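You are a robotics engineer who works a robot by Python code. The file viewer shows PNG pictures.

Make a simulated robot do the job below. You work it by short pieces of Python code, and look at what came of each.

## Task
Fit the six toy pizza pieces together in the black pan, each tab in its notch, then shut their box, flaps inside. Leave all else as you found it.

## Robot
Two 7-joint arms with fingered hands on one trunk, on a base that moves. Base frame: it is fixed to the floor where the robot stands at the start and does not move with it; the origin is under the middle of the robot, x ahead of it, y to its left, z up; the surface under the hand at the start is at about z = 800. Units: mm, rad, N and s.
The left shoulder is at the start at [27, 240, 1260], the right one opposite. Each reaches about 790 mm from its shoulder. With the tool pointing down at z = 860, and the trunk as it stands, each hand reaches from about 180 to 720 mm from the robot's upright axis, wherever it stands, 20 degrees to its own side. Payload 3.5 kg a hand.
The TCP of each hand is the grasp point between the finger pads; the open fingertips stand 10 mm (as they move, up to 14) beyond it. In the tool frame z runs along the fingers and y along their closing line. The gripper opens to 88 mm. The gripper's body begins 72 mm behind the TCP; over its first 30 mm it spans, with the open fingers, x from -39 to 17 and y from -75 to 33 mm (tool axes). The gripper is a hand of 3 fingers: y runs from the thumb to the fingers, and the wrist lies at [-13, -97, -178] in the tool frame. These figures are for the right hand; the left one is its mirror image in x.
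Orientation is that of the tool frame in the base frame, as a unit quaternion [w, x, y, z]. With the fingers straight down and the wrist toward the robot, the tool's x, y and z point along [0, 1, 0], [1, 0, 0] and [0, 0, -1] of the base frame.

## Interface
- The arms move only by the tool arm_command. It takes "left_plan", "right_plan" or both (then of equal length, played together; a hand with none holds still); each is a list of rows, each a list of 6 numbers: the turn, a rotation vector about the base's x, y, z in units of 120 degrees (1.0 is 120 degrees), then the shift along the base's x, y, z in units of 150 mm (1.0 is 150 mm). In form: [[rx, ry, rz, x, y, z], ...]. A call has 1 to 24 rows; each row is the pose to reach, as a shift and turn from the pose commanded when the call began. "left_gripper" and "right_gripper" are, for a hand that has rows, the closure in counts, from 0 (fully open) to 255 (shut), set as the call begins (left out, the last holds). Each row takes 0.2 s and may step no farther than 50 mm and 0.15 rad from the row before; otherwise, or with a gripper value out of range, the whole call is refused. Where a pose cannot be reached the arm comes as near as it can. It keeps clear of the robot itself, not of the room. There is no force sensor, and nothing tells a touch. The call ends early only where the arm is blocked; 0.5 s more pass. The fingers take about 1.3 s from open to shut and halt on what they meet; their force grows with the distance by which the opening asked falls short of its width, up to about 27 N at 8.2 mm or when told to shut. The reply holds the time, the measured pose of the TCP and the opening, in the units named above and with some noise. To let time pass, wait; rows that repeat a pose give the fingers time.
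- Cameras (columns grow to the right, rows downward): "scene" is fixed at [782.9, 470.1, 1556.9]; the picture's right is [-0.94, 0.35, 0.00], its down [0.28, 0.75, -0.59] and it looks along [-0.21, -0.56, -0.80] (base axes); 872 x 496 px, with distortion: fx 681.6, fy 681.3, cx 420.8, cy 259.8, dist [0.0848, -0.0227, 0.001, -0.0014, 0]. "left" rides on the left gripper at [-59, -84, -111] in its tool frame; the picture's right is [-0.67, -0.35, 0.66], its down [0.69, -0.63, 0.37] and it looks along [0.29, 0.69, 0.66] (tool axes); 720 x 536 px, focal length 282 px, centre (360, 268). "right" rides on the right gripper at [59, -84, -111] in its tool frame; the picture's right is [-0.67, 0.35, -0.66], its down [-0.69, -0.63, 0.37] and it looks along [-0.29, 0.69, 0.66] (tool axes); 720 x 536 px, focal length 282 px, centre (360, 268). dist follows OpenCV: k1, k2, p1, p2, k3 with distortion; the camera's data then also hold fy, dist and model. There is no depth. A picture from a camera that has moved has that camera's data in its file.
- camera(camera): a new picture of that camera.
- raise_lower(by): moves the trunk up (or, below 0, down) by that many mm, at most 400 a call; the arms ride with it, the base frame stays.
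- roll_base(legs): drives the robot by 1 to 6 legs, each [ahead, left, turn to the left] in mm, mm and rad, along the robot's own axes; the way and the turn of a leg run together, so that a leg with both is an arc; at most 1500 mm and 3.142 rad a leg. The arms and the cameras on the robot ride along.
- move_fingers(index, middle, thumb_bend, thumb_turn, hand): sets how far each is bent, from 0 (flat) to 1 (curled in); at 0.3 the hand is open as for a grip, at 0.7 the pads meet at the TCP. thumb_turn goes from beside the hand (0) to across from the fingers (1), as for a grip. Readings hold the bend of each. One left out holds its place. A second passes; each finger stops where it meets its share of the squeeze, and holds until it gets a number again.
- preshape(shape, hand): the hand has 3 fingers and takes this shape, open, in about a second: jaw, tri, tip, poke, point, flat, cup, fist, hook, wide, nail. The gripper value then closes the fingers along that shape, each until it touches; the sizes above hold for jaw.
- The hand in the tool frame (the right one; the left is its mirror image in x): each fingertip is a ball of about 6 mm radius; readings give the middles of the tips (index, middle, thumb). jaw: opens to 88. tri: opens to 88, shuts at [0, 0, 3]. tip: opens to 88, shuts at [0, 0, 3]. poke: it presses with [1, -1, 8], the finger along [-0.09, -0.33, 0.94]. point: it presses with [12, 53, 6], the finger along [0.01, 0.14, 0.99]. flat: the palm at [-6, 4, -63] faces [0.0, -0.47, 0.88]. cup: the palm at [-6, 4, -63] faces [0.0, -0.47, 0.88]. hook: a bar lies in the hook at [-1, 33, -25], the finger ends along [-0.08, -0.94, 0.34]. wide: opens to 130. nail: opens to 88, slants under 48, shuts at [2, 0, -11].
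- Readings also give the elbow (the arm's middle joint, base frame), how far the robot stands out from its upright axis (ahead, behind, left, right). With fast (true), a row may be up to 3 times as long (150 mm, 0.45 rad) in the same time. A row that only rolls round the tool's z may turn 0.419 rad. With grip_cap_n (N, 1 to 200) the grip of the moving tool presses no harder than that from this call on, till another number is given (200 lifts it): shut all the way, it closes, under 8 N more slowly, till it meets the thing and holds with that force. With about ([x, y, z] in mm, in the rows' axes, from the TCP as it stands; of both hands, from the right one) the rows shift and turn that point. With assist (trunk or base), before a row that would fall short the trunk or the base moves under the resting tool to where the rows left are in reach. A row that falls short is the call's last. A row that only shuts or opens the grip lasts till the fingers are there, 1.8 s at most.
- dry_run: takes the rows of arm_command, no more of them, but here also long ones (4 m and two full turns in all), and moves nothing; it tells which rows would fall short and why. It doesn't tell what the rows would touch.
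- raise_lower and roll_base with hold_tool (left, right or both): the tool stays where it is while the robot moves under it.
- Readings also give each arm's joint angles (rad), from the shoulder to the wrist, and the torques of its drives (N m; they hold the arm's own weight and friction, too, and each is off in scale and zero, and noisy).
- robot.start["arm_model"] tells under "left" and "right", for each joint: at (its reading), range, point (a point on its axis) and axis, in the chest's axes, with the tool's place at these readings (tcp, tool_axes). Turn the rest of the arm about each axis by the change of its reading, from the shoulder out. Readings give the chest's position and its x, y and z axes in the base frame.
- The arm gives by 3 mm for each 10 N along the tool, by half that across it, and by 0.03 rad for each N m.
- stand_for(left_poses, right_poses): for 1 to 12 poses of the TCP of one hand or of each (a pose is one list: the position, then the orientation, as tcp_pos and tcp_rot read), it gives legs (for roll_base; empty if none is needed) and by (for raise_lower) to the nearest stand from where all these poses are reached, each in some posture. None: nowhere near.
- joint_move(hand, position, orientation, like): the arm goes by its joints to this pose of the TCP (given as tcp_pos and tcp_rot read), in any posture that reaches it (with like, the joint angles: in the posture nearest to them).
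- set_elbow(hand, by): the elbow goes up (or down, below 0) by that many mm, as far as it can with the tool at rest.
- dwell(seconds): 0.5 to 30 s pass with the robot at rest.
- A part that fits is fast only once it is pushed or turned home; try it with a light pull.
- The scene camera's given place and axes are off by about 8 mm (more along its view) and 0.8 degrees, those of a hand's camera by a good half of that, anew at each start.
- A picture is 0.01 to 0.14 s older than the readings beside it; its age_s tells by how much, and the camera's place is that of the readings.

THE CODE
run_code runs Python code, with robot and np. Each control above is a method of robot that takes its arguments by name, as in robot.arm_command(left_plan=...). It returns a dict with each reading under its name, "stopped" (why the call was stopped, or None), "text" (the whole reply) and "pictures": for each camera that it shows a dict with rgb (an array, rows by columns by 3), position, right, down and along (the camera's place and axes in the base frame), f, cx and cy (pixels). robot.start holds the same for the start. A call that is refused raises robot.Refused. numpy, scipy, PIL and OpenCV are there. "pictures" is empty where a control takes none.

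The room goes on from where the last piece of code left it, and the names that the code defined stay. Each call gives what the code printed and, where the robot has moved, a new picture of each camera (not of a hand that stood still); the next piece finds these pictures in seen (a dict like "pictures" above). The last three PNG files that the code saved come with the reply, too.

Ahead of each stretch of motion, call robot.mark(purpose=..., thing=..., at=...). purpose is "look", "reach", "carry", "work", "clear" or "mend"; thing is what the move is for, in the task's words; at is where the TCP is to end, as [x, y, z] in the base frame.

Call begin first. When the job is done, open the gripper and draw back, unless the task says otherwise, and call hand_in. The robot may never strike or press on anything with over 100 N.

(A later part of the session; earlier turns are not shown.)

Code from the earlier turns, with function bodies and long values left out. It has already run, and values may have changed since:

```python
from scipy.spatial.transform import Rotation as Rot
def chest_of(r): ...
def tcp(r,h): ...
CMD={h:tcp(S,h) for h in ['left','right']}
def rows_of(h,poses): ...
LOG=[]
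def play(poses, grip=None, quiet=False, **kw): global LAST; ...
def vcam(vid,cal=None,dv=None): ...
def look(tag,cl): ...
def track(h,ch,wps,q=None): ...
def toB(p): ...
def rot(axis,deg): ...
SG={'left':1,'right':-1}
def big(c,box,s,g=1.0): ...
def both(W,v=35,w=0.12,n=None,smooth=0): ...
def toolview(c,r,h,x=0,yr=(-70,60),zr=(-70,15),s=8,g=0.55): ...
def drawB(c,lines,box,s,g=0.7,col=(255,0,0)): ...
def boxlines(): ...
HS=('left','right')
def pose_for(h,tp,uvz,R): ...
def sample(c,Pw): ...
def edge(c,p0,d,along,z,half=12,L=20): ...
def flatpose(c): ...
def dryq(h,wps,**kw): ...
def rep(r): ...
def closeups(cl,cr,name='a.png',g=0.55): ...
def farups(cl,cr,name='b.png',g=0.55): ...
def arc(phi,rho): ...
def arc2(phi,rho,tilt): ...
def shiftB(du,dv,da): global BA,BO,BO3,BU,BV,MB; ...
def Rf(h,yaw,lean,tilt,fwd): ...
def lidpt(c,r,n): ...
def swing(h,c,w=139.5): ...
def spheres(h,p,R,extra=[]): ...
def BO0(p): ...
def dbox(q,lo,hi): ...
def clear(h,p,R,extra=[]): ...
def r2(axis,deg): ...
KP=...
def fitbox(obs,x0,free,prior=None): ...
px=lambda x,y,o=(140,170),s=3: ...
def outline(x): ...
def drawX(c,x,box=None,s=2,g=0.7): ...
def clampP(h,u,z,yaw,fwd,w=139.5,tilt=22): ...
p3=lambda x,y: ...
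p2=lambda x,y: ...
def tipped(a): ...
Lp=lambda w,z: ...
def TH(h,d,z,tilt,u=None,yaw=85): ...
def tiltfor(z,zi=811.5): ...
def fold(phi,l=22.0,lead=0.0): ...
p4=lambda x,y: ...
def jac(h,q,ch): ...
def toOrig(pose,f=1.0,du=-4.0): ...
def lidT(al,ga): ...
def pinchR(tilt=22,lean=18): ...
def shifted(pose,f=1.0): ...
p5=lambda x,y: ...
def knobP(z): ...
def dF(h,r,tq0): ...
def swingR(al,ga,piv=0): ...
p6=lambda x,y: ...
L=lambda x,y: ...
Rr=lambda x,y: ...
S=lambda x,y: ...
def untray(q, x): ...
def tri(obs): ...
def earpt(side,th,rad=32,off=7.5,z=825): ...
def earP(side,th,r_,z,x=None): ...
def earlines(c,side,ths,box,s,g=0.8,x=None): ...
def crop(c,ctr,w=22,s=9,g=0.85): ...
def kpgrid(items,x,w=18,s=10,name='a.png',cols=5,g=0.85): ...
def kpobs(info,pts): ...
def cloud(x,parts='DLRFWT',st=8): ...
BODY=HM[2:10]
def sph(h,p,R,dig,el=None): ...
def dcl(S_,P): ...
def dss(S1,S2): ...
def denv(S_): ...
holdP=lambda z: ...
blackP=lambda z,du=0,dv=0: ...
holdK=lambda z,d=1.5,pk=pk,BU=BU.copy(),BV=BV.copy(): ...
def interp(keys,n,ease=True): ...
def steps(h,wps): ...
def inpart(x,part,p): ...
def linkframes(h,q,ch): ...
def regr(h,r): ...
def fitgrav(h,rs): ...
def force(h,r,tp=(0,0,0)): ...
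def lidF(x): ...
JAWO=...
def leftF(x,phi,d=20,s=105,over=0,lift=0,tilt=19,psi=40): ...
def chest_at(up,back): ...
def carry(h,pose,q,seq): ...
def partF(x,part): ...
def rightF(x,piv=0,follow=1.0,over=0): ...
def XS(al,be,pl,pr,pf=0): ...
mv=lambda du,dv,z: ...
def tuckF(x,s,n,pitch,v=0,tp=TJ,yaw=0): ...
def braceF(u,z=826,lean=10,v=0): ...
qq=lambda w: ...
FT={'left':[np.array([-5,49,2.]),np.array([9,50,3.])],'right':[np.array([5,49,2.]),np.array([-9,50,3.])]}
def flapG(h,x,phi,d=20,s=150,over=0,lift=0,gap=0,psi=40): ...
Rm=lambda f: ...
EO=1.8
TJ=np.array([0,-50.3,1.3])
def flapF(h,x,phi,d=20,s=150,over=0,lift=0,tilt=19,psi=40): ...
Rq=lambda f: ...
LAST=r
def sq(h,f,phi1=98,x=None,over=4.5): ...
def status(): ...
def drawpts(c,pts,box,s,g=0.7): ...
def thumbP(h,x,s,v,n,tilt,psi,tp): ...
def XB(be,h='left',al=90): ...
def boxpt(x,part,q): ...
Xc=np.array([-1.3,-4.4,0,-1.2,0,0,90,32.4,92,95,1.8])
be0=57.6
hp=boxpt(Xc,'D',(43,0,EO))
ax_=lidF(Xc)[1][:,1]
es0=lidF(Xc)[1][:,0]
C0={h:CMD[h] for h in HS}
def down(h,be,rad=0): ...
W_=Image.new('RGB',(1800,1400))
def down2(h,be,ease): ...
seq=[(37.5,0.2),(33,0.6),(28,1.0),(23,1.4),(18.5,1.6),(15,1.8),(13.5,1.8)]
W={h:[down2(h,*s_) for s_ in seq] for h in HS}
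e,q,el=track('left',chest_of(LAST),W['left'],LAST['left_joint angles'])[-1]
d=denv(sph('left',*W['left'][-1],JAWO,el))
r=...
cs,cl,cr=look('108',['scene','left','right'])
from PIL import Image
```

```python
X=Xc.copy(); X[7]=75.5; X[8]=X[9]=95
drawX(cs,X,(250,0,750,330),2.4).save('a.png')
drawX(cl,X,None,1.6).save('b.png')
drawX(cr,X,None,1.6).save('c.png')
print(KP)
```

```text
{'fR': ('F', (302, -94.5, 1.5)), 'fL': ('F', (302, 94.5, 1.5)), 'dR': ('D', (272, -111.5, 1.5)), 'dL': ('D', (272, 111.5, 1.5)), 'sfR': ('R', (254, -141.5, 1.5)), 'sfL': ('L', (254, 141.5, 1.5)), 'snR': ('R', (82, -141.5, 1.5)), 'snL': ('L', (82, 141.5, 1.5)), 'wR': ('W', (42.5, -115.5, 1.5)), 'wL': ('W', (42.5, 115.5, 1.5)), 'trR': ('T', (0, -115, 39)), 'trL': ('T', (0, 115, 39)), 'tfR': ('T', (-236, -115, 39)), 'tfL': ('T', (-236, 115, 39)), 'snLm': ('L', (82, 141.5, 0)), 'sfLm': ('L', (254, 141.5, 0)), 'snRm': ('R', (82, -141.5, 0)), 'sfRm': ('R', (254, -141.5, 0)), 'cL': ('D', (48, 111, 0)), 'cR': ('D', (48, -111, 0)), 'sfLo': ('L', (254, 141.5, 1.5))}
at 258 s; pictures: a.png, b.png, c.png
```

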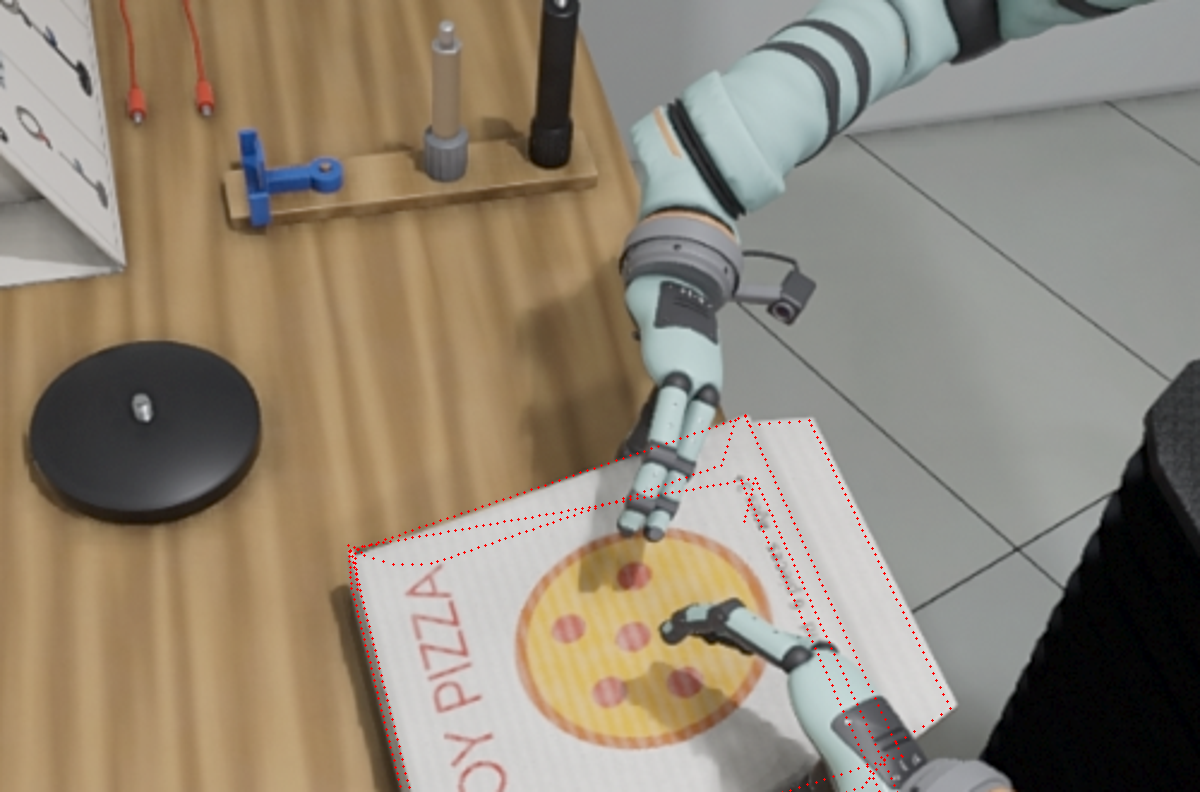

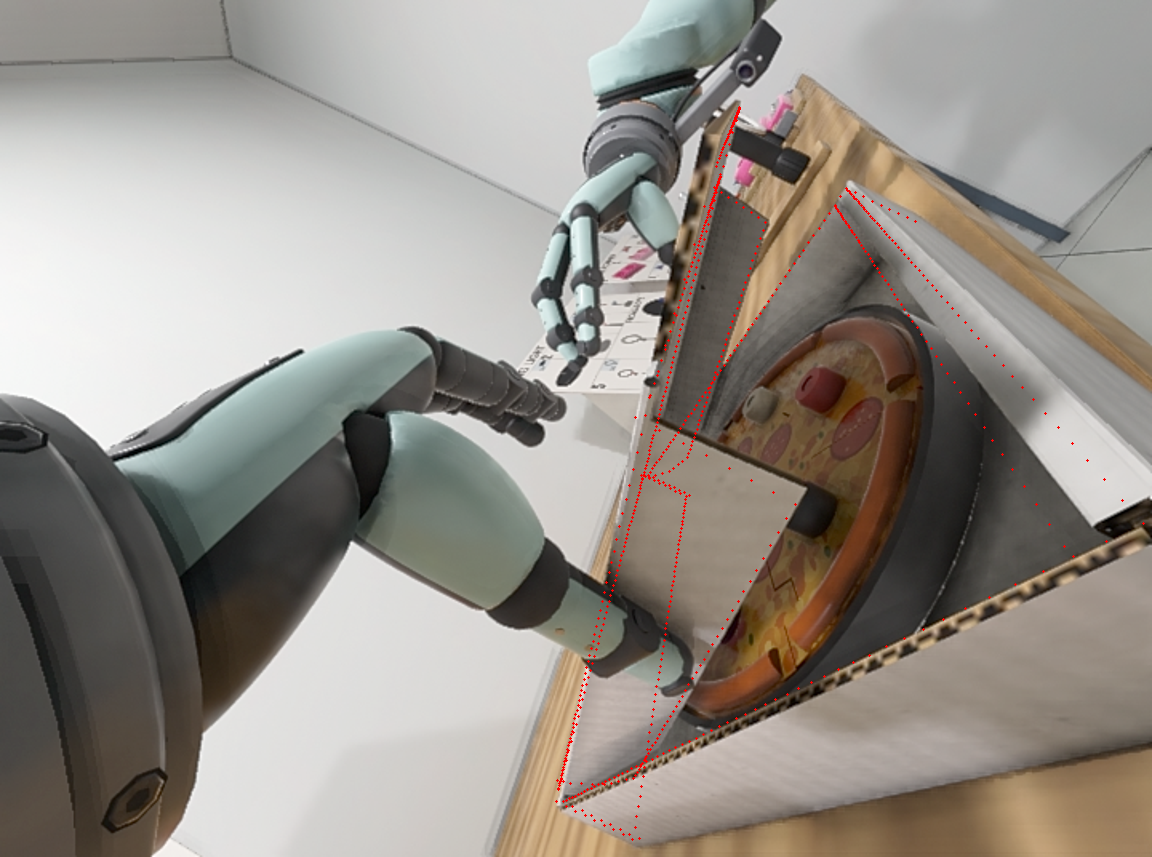

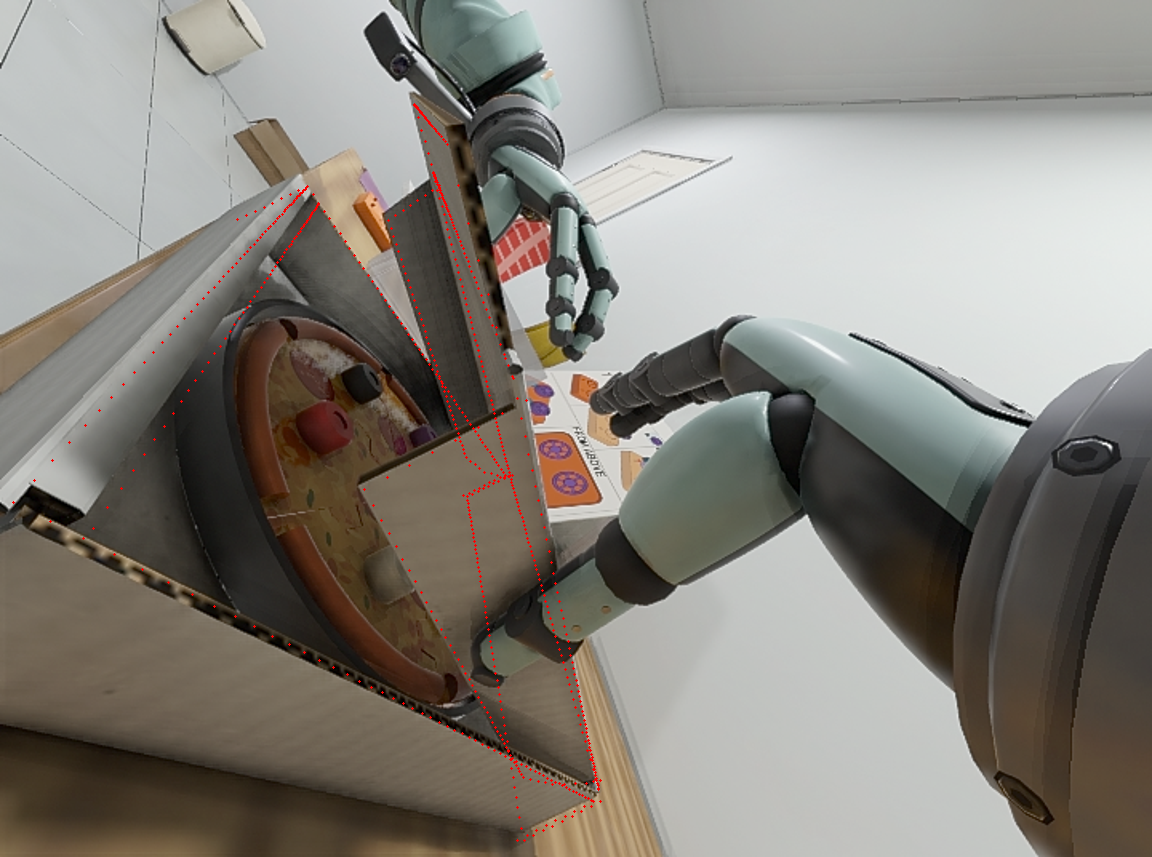

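```python
info=kpgrid([(cs,'fR'),(cs,'fL'),(cs,'dR'),(cs,'wR'),(cs,'wL'),(cl,'tfR'),(cr,'tfL'),(cl,'fR'),(cr,'fL'),(cl,'sfRm'),(cr,'sfLm'),(cl,'sfLm'),(cr,'sfRm'),(cl,'wL'),(cr,'wR')],X,w=16,s=9,cols=5)
big(cs,(330,100,760,496),2.6,0.9).save('b.png')
```

```text
at 258 s; pictures: a.png, b.png
```

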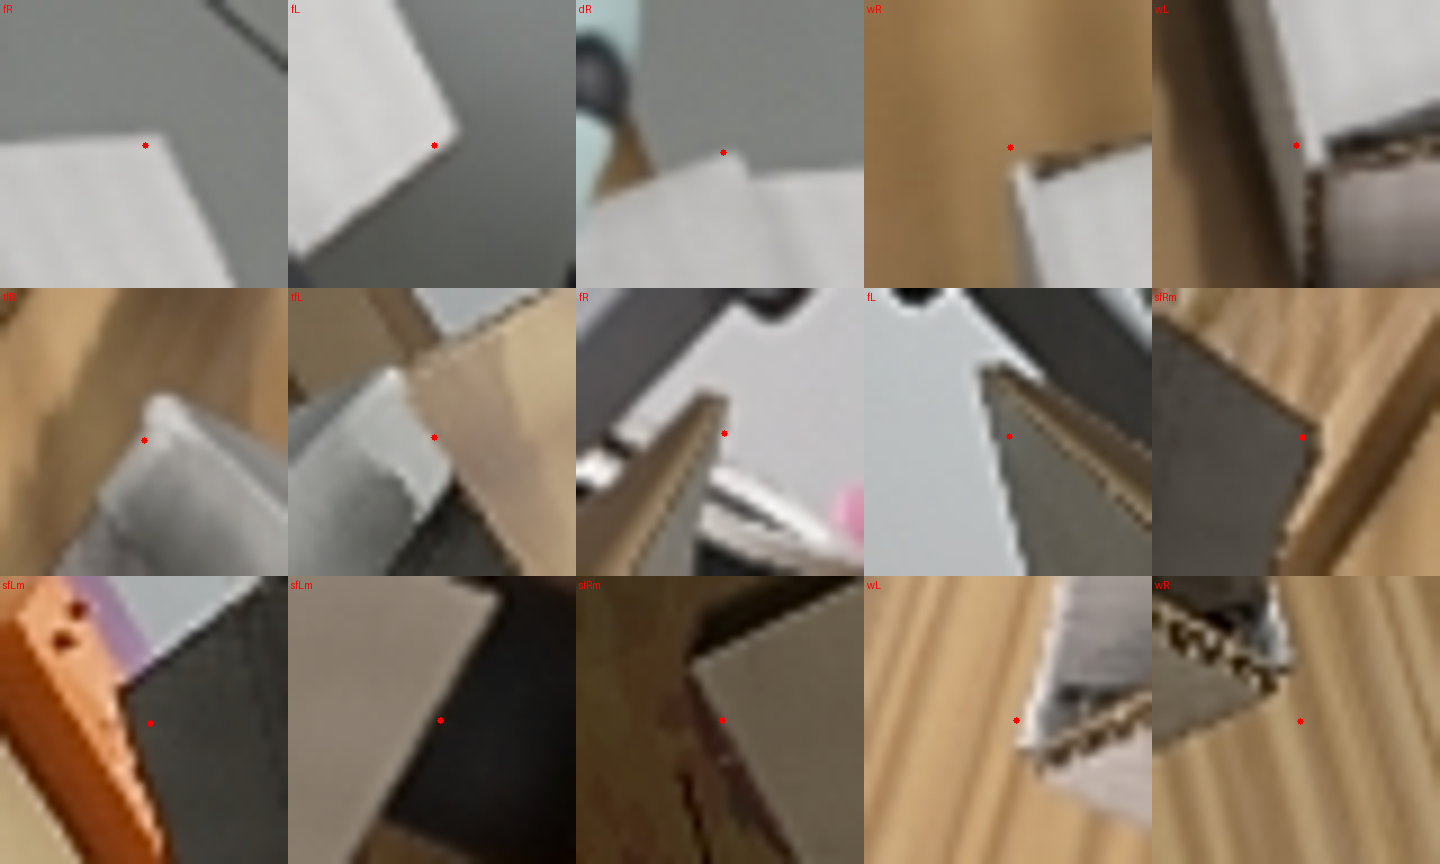

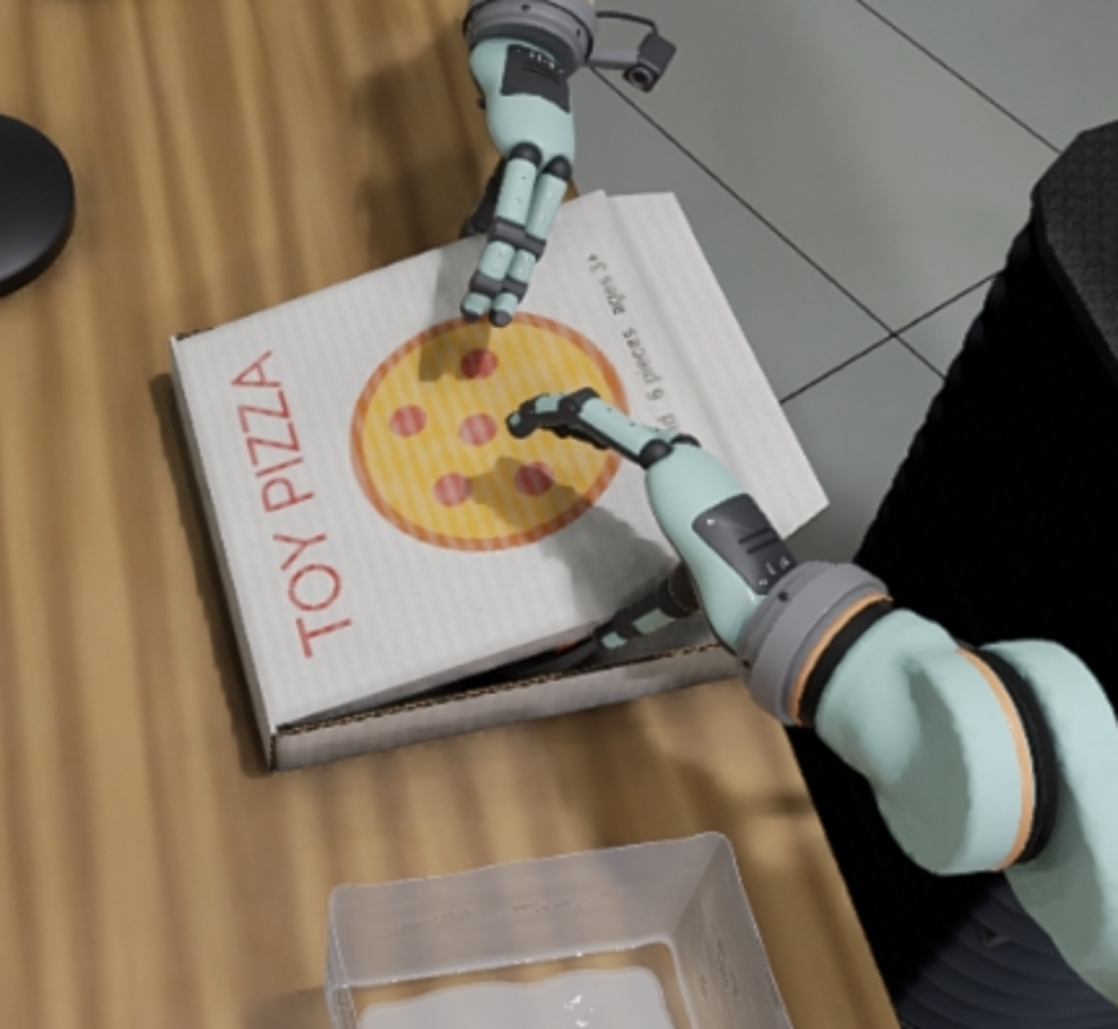

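```python
obs=kpobs(info,[(162,135),(459,131),(738,150),(1012,168),(1306,160),(155,398),(392,372),(698,396),(980,370),(1320,434),(120,688),(497,598),(692,662),(1020,745),(1292,668)])
X1,res=fitbox(obs,X,[0,1,3,6,7,8,9,10]); print(res.reshape(-1,2).round(1))
X2,res=fitbox(obs,X,[0,1,2,3,4,6,7,8,9,10]); print(res.reshape(-1,2).round(1))
o,M=lidF(X1)
for h in ('left','right'):
    p,R=tcp(LAST,h); print(h,[(M.T@(p+R@np.array(t_)-o)).round(1) for t_ in LAST[h+'_fingertips']],[toB(p+R@np.array(t_)).round(1) for t_ in LAST[h+'_fingertips']], LAST[h+'_fingertips'][2], force(h,LAST,LAST[h+'_fingertips'][2])[0])
    print(' cmd thumb',(M.T@(CMD[h][0]+CMD[h][1]@TJ-o)).round(1))
print(LAST['text'])
```

```text
{'du': -5.5, 'dv': -1.7, 'dz': 0.0, 'yaw': -0.6, 'tilt': 0.0, 'roll': 0.0, 'alpha': 87.7, 'gamma': 77.9, 'phiL': 100.3, 'phiR': 96.5, 'phiF': -2.4} rms 1.08
[[-0.6 -0.1]
 [ 0.4  0.1]
 [-0.5  0.4]
 [ 1.3 -1. ]
 [ 2.7 -0.2]
 [ 1.5  0.8]
 [-0.1  0.1]
 [ 1.3  0.9]
 [ 3.4  1.1]
 [-0.9 -1. ]
 [ 1.   0.1]
 [ 0.7 -0.2]
 [-0.  -0. ]
 [-0.   0.9]
 [-1.   1.2]]
{'du': -5.6, 'dv': -1.6, 'dz': 0.7, 'yaw': -0.6, 'tilt': -0.0, 'roll': 0.0, 'alpha': 87.5, 'gamma': 78.2, 'phiL': 100.3, 'phiR': 96.5, 'phiF': -2.6} rms 1.02
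[[-0.5 -0.1]
 [ 0.5  0.1]
 [-0.4  0.4]
 [ 1.2 -1.3]
 [ 2.6 -0.4]
 [ 0.7  0.4]
 [ 0.7 -0.4]
 [ 1.4  0.8]
 [ 3.3  0.9]
 [-0.9 -1. ]
 [ 0.9  0.1]
 [ 0.7 -0.2]
 [ 0.  -0. ]
 [-1.   0.6]
 [-0.2  0.7]]
left [array([155.5,  29.5,  38.5]), array([143.9,  34.1,  45.7]), array([149.6, 111.5, -20.8])] [array([-141.1,   29.3,  922.2]), array([-128. ,   33.8,  926.2]), array([-149.3,  111.4,  863.3])] [-0.6, -51.6, 1.2] [  2.1 -25.1  -3. ]
 cmd thumb [148.5 103.8 -20.7]
right [array([156. , -29. ,  37.5]), array([144.1, -33.3,  44.8]), array([ 151.4, -112.6,  -21.6])] [array([-142.4,  -29.2,  921.3]), array([-129.2,  -33.6,  925.4]), array([-153.6, -112.7,  863. ])] [0.9, -53.3, 0.0] [-1.4 19.4  1.3]
 cmd thumb [ 149.7 -103.8  -20.3]
t: 258.0
left_tcp_pos: [496.4, 116.7, 895.3]
left_tcp_rot: [0.308, 0.93, 0.073, 0.189]
left_opening: 83.0
left_shape: jaw
left_bend: [0.3, 0.3, 0.34, 0.97]
left_fingertips: [[-5.2, 49.7, 1.8], [9.2, 50.1, 2.7], [-0.6, -51.6, 1.2]]
left_joint angles: [0.679, 0.976, -0.841, 2.079, 0.946, -0.284, -0.103]
left_joint torques: [7.58, -5.79, 5.38, 6.46, 1.15, 2.45, 0.5]
left_elbow: [325.7, 559.4, 987.9]
right_tcp_pos: [476.8, -24.4, 895.2]
right_tcp_rot: [0.232, 0.202, 0.91, 0.278]
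right_opening: 87.6
right_shape: jaw
right_bend: [0.3, 0.3, 0.28, 0.97]
right_fingertips: [[5.9, 49.0, 2.0], [-8.6, 49.9, 3.2], [0.9, -53.3, 0.0]]
right_joint angles: [0.476, 0.827, -0.473, 1.972, 1.787, -0.654, -0.888]
right_joint torques: [10.82, -3.35, -0.24, 8.38, 1.85, 1.43, 1.08]
right_elbow: [116.6, -313.2, 935.8]
left joints allow a turn about the tool's z of: [0.175, -1.222]
right joints allow a turn about the tool's z of: [1.396, -5.585]
trunk travel left (down, up): [-213.0, 241.0]
robot x, y, heading: [20.8, 155.4, -0.187]
stands out: [505.0, 256.0, 527.0, 518.0]
chest position: [40.3, 150.3, 1135.3]
chest axes: [[0.9697, -0.1876, -0.1566], [0.1899, 0.9818, 0.0001], [0.1537, -0.0299, 0.9877]]
at 258 s; pictures: none, as the robot has not moved
```

```python
print(JAWO); print(BODY)
Xc=X1.copy()
o,M=lidF(Xc)
for h in ('left','right'):
    p,R=CMD[h]; print(h,(M.T@R).round(2))
    p2,R2=thumbP(h,Xc,149,103.8,-20.5,39,38,TJ); print((p2-p).round(1),np.degrees(Rot.from_matrix(R2@R.T).as_rotvec()).round(1))
REL={h:[thumbP(h,Xc,149,113,-20,35,38,TJ),thumbP(h,Xc,149,120,-19.5,29,37,TJ),thumbP(h,Xc,149,127,-19,19,34,TJ)] for h in ('left','right')}
for h in REL:
    tr=track(h,chest_of(LAST),REL[h],LAST[h+'_joint angles'])
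    for (p,R),t in zip(REL[h],tr):
        S_=sph(h,p,R,JAWO,t[2]); print(h,t,denv(S_),dcl(S_,cloud(Xc,'DFLRWT')),[(M.T@(p+R@f-o)).round(1) for f in FT[h]])
    print(dryq(h,REL[h]))
```

```text
[((5, 49, 2), 6), ((-9, 50, 3), 6), ((0, -50, 1), 6), ((7, 52, -13), 7.5), ((-10, 53, -13), 7.5), ((9, 53, -33), 9), ((-12, 54, -33), 9), ((0, -50, -17), 8), ((0, -47, -35), 9), ((0, 38, -52), 11)]
[((-2, -38, -58), 16), ((-11, -52, -87), 27), ((-10, -15, -85), 26), ((-2, 20, -68), 17), ((-13, -68, -130), 46), ((-13, -97, -178), 48), ((59, -84, -111), 24), ((35, -78, -122), 14)]
left [[-0.77  0.03 -0.63]
 [ 0.38 -0.78 -0.5 ]
 [ 0.51  0.63 -0.59]]
[ 1.  -0.2 -0.1] [0.5 2.1 0.4]
right [[ 0.77  0.02 -0.64]
 [ 0.39  0.78  0.49]
 [-0.51  0.63 -0.59]]
[ 1.5 -0.2 -0.5] [0.5 2.1 0.4]
left (np.float64(0.0), array([ 0.73,  0.99, -0.88,  2.07,  1.  , -0.34, -0.07]), array([334., 557., 995.])) {'tub': 31, 'table': 57} {'D': 6, 'F': 44, 'L': 1, 'R': 138, 'W': 143, 'T': 17} [array([152.5,  29.6,  34. ]), array([140.9,  33.2,  41. ])]
left (np.float64(0.001), array([ 0.83,  1.03, -0.95,  2.07,  1.08, -0.41, -0.08]), array([ 349.,  557., 1017.])) {'tub': 34, 'table': 58} {'D': 10, 'F': 47, 'L': 8, 'R': 138, 'W': 141, 'T': 18} [array([152.6,  31.4,  25.5]), array([140.8,  34.2,  32.7])]
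left (np.float64(0.0), array([ 1.  ,  1.06, -1.08,  2.05,  1.26, -0.54, -0.11]), array([ 373.,  546., 1050.])) {'tub': 43, 'table': 58} {'D': 5, 'F': 50, 'L': 14, 'R': 137, 'W': 138, 'T': 20} [array([152.8,  32. ,  10.1]), array([140.6,  33.3,  17.1])]
every row is in reach
right (np.float64(0.0), array([ 0.53,  0.85, -0.51,  1.95,  1.78, -0.7 , -0.82]), array([ 128., -318.,  947.])) {'table': 57} {'D': 6, 'F': 44, 'L': 138, 'R': 0, 'W': 143, 'T': 17} [array([152.5, -29.6,  34. ]), array([140.9, -33.2,  41. ])]
right (np.float64(0.001), array([ 0.59,  0.9 , -0.55,  1.96,  1.75, -0.76, -0.74]), array([ 140., -326.,  963.])) {'table': 58} {'D': 10, 'F': 47, 'L': 138, 'R': 6, 'W': 141, 'T': 18} [array([152.6, -31.4,  25.5]), array([140.8, -34.2,  32.7])]
right (np.float64(0.0), array([ 0.71,  0.94, -0.65,  1.94,  1.74, -0.9 , -0.62]), array([ 165., -331.,  987.])) {'table': 58} {'D': 5, 'F': 50, 'L': 136, 'R': 13, 'W': 138, 'T': 20} [array([152.8, -32. ,  10.1]), array([140.6, -33.3,  17.1])]
every row is in reach
at 258 s; pictures: scene
```

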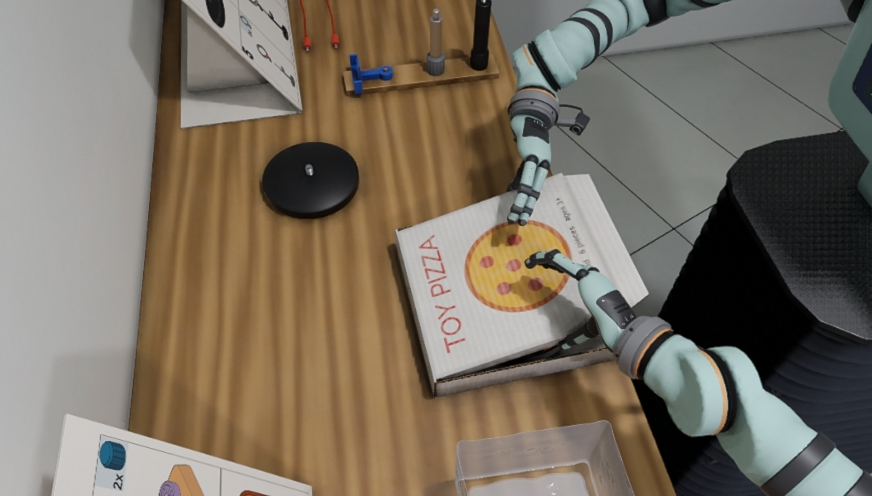

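```python
REL={h:[thumbP(h,Xc,148.5,112,-20.2,36,37,TJ),thumbP(h,Xc,148.5,120,-19.5,29,36,TJ),thumbP(h,Xc,148.5,127,-19,21,34,TJ)] for h in ('left','right')}
W=both(REL,v=6,w=0.06)
print(len(W['left']),[steps(h,W[h]) for h in W])
robot.mark(purpose='clear',thing='side flaps of the pizza box',at=[float(a) for a in REL['right'][-1][0].round()])
r=play(W)
for h in ('left','right'): print(h,force(h,LAST,TJ)[0])
cs,cl,cr=look('109',['scene','left','right'])
X=Xc.copy(); X[8]=X[9]=86
drawX(cs,X,(330,100,760,496),2.4,0.9).save('a.png')
drawX(cl,X,None,1.6).save('b.png')
drawX(cr,X,None,1.6).save('c.png')
```

```text
7 [(np.float64(4.6), np.float64(0.057)), (np.float64(4.8), np.float64(0.057))]
t 259.9 stopped None
left [495.5 125.5 883.4] err [-1.13 -0.1   0.06] [ 0.09 -0.43  0.13] open 82.2 tips [[-5.2, 49.7, 1.8], [9.2, 50.1, 2.7], [-3.8, -44.3, 3.2]] q [0.986, 1.072, -1.072, 2.065, 1.229, -0.503, -0.101] tq [6.93, 6.67, 7.09, 1.99, 0.14, 0.62, 0.03] elbow [368.8, 552.6, 1049.6]
right [474.4 -32.6 883.7] err [-0.71  1.2   0.36] [-0.16 -0.22 -0.35] open 82.5 tips [[5.9, 49.0, 2.0], [-8.6, 49.9, 3.2], [2.9, -42.7, 3.5]] q [0.695, 0.939, -0.628, 1.955, 1.745, -0.874, -0.63] tq [10.17, 7.26, 3.59, 2.62, 0.31, 0.56, 0.2] elbow [156.6, -329.7, 986.1]
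left [ 0.5 -3.5 -1.7]
right [-0.   1.8  0.2]
at 260 s; pictures: scene, right, left, a.png, b.png, c.png
```

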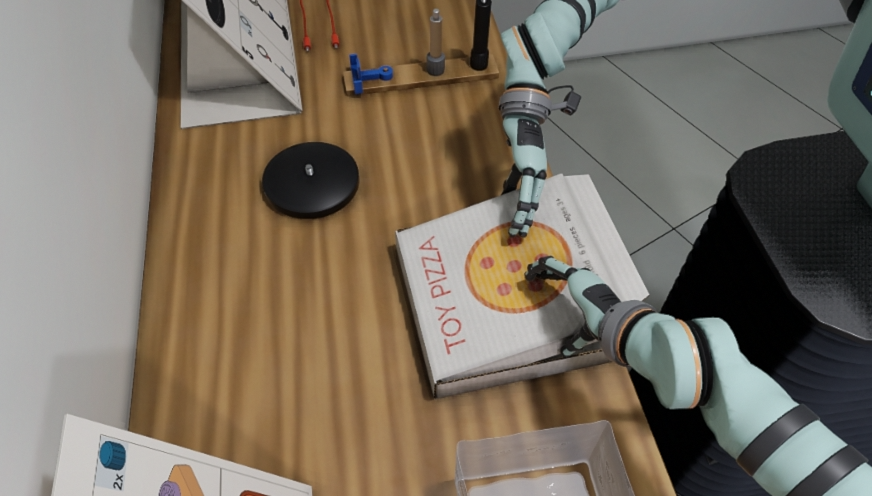

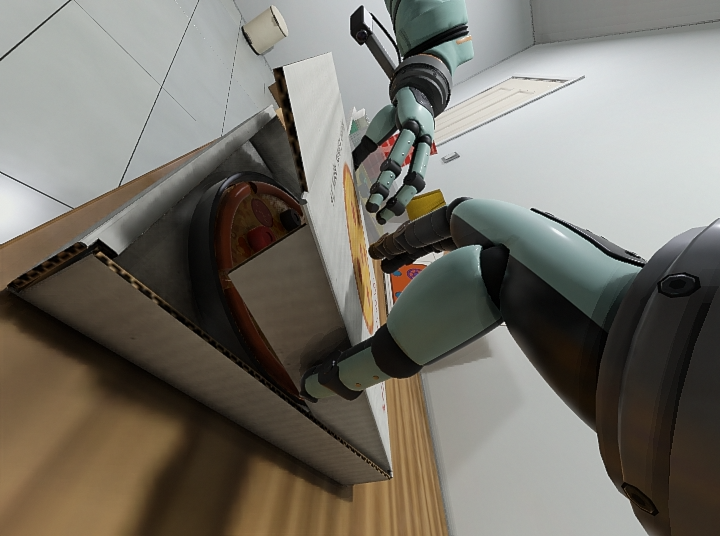

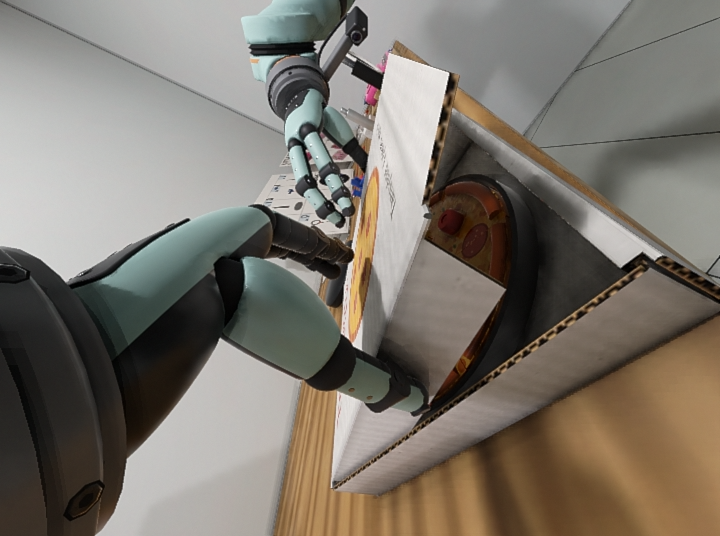

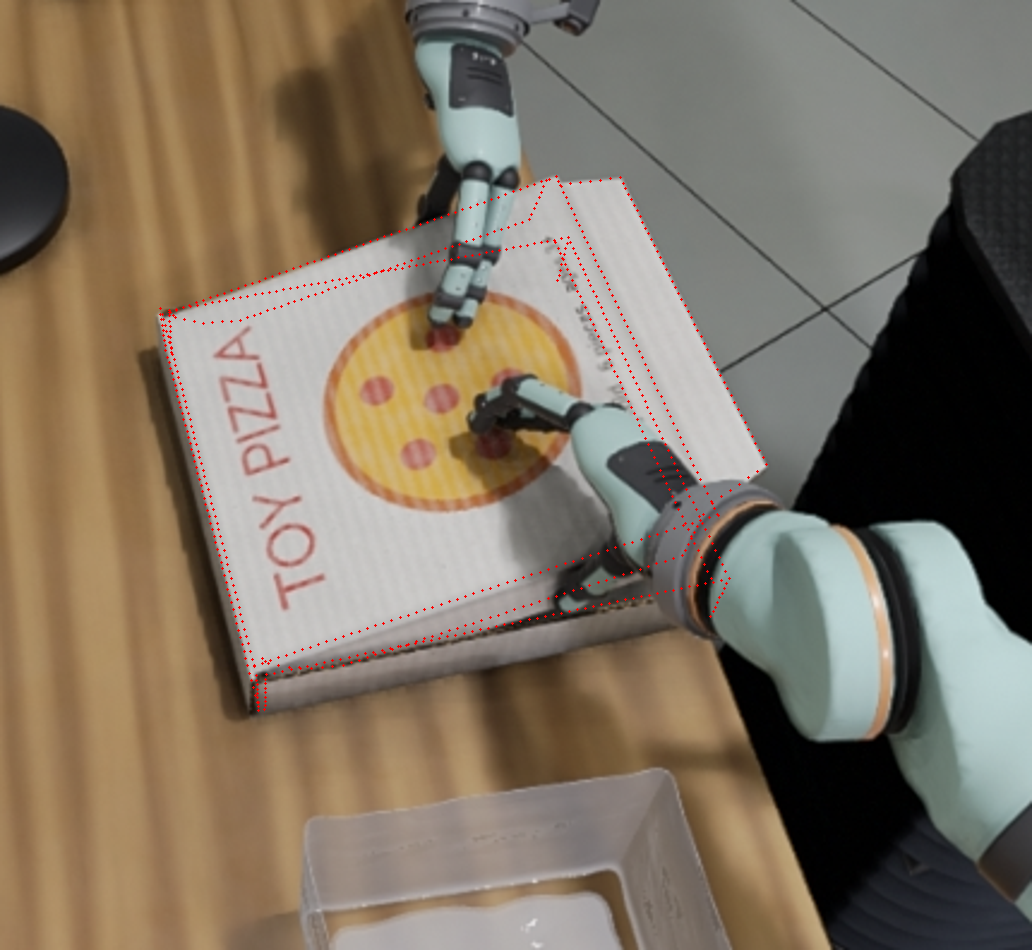

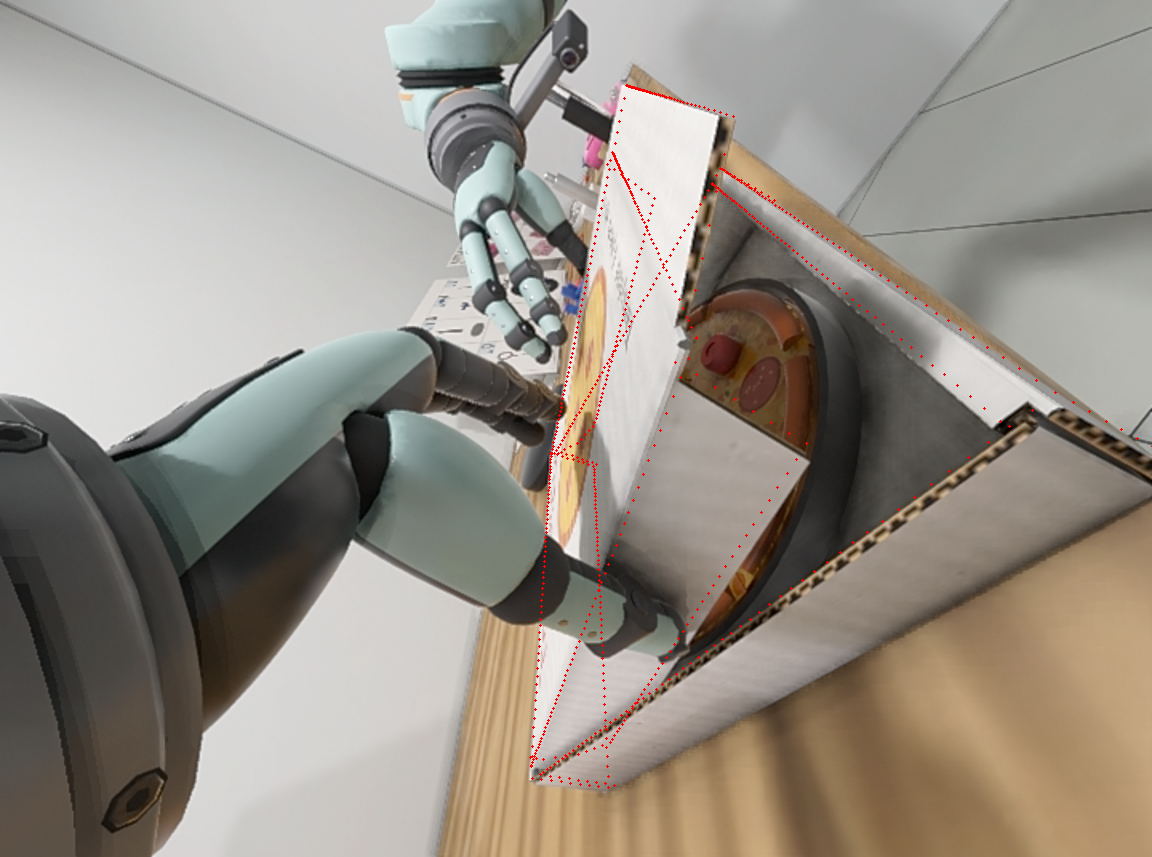

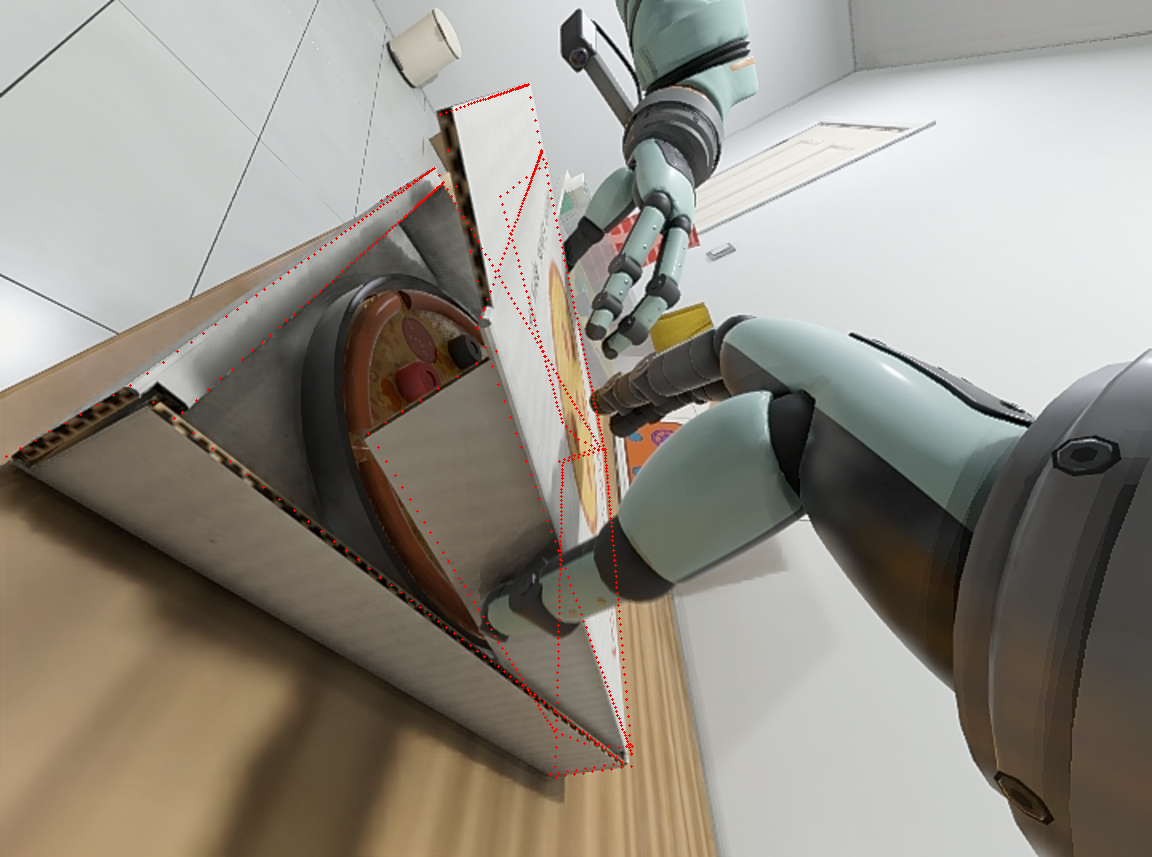

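```python
r=robot.camera(camera='left'); print(r['text'][:1500]); print(LAST['text'])
```

```text
taken
t: 259.9
left_tcp_pos: [495.5, 125.5, 883.4]
left_tcp_rot: [0.176, 0.971, 0.01, 0.159]
left_opening: 82.2
left_shape: jaw
left_bend: [0.3, 0.3, 0.35, 0.97]
left_fingertips: [[-5.2, 49.7, 1.8], [9.2, 50.1, 2.7], [-3.8, -44.3, 3.2]]
left_joint angles: [0.986, 1.072, -1.072, 2.065, 1.229, -0.503, -0.101]
left_joint torques: [6.93, 6.67, 7.09, 1.99, 0.14, 0.62, 0.03]
left_elbow: [368.8, 552.6, 1049.6]
right_tcp_pos: [474.4, -32.6, 883.7]
right_tcp_rot: [0.18, 0.142, 0.961, 0.153]
right_opening: 82.5
right_shape: jaw
right_bend: [0.3, 0.3, 0.35, 0.97]
right_fingertips: [[5.9, 49.0, 2.0], [-8.6, 49.9, 3.2], [2.9, -42.7, 3.5]]
right_joint angles: [0.695, 0.939, -0.628, 1.955, 1.745, -0.874, -0.63]
right_joint torques: [10.17, 7.26, 3.59, 2.62, 0.31, 0.56, 0.2]
right_elbow: [156.6, -329.7, 986.1]
left joints allow a turn about the tool's z of: [0.0, -1.92]
right joints allow a turn about the tool's z of: [1.92, -4.014]
trunk travel left (down, up): [-213.0, 241.0]
robot x, y, heading: [20.8, 155.4, -0.187]
stands out: [501.0, 256.0, 519.0, 526.0]
chest position: [40.3, 150.6, 1134.6]
chest axes: [[0.9696, -0.1875, -0.1572], [0.1899, 0.9818, 0.0], [0.1544, -0.0299, 0.9876]]
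at 261 s; pictures: none, as the robot has not moved
```

```python
for r in LOG[-22:]:
    print(r.get('t'),[ (r[h+'_bend'],r[h+'_fingertips'][2],r[h+'_opening']) for h in ('left','right')])
drawX(cl,X,(330,300,480,450),6).save('b.png')
drawX(cr,X,(250,300,400,450),6).save('c.png')
```

```text
212.6 [([0.33, 0.93, 0.35, 0.97], [-0.4, -50.6, 1.2], 74.6), ([0.76, 1.0, 0.5, 1.0], [3.5, -8.8, -11.9], 0.0)]
216.0 [([0.32, 0.93, 0.35, 0.98], [-0.4, -50.6, 1.2], 78.0), ([0.76, 1.0, 0.5, 1.0], [3.5, -8.8, -11.9], 0.0)]
219.0 [([0.54, 0.57, 0.53, 1.0], [0.4, -22.9, 3.4], 32.1), ([0.76, 1.0, 0.5, 1.0], [3.5, -8.8, -11.9], 0.0)]
219.9 [([0.63, 0.69, 0.65, 1.0], [3.8, -15.8, 3.5], 8.2), ([0.76, 1.0, 0.5, 1.0], [3.5, -8.8, -11.9], 0.0)]
221.3 [([0.62, 0.63, 0.61, 1.0], [-1.3, -14.6, 2.0], 19.4), ([0.76, 1.0, 0.5, 1.0], [3.5, -8.8, -11.9], 0.0)]
222.6 [([0.69, 0.71, 0.7, 1.0], [-0.8, -6.7, 2.4], 0.0), ([0.76, 1.0, 0.5, 1.0], [3.5, -8.8, -11.9], 0.0)]
223.8 [([0.73, 0.72, 0.75, 1.0], [2.1, 1.0, 0.2], 0.0), ([0.76, 1.0, 0.5, 1.0], [3.5, -8.8, -11.9], 0.0)]
226.4 [([0.74, 0.71, 0.73, 1.0], [3.8, 1.0, -0.6], 0.0), ([0.76, 1.0, 0.5, 1.0], [4.2, -9.3, -11.8], 0.0)]
227.7 [([0.74, 0.71, 0.73, 1.0], [2.6, 1.8, 0.3], 0.0), ([0.76, 1.0, 0.5, 1.0], [2.8, -8.9, -12.3], 0.0)]
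228.8 [([0.73, 0.71, 0.74, 1.0], [2.6, 1.8, 0.3], 0.0), ([0.76, 1.0, 0.5, 1.0], [2.8, -8.9, -12.3], 0.0)]
230.4 [([0.73, 0.71, 0.74, 1.0], [2.6, 1.8, 0.3], 0.0), ([0.76, 1.0, 0.5, 1.0], [2.8, -8.9, -12.3], 0.0)]
234.1 [([0.73, 0.71, 0.74, 1.0], [2.6, 1.8, 0.3], 0.0), ([0.76, 1.0, 0.5, 1.0], [2.1, -9.3, -12.0], 0.0)]
236.5 [([0.73, 0.71, 0.74, 1.0], [2.6, 1.8, 0.3], 0.0), ([0.76, 1.0, 0.5, 1.0], [2.1, -9.3, -12.0], 0.0)]
238.9 [([0.3, 0.3, 0.34, 0.97], [0.1, -50.3, 1.3], 82.5), ([0.76, 1.0, 0.5, 1.0], [2.1, -9.3, -12.0], 0.0)]
239.9 [([0.3, 0.3, 0.34, 0.97], [0.1, -50.3, 1.3], 82.5), ([0.76, 1.0, 0.5, 1.0], [2.1, -9.3, -12.0], 0.0)]
246.4 [([0.38, 0.3, 0.34, 0.97], [0.1, -50.3, 1.3], 79.7), ([0.7, 0.93, 0.5, 1.0], [0.5, -19.1, -10.9], 26.2)]
247.3 [([0.38, 0.3, 0.34, 0.97], [0.1, -50.3, 1.3], 79.6), ([0.32, 0.36, 0.37, 0.98], [0.7, -47.7, 3.1], 77.5)]
252.8 [([0.3, 0.3, 0.24, 0.98], [2.0, -56.0, -0.6], 87.7), ([0.3, 0.3, 0.0, 0.98], [-1.5, -57.1, -1.7], 87.6)]
254.3 [([0.3, 0.3, 0.22, 0.99], [3.2, -53.9, -0.5], 87.7), ([0.3, 0.3, 0.29, 0.99], [-2.7, -56.4, -1.2], 87.6)]
256.0 [([0.3, 0.3, 0.19, 0.98], [1.1, -54.7, -1.2], 87.7), ([0.3, 0.3, 0.28, 0.98], [-1.3, -53.4, 0.3], 87.6)]
258.0 [([0.3, 0.3, 0.34, 0.97], [-0.6, -51.6, 1.2], 83.0), ([0.3, 0.3, 0.28, 0.97], [0.9, -53.3, 0.0], 87.6)]
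259.9 [([0.3, 0.3, 0.35, 0.97], [-3.8, -44.3, 3.2], 82.2), ([0.3, 0.3, 0.35, 0.97], [2.9, -42.7, 3.5], 82.5)]
at 261 s; pictures: b.png, c.png
```

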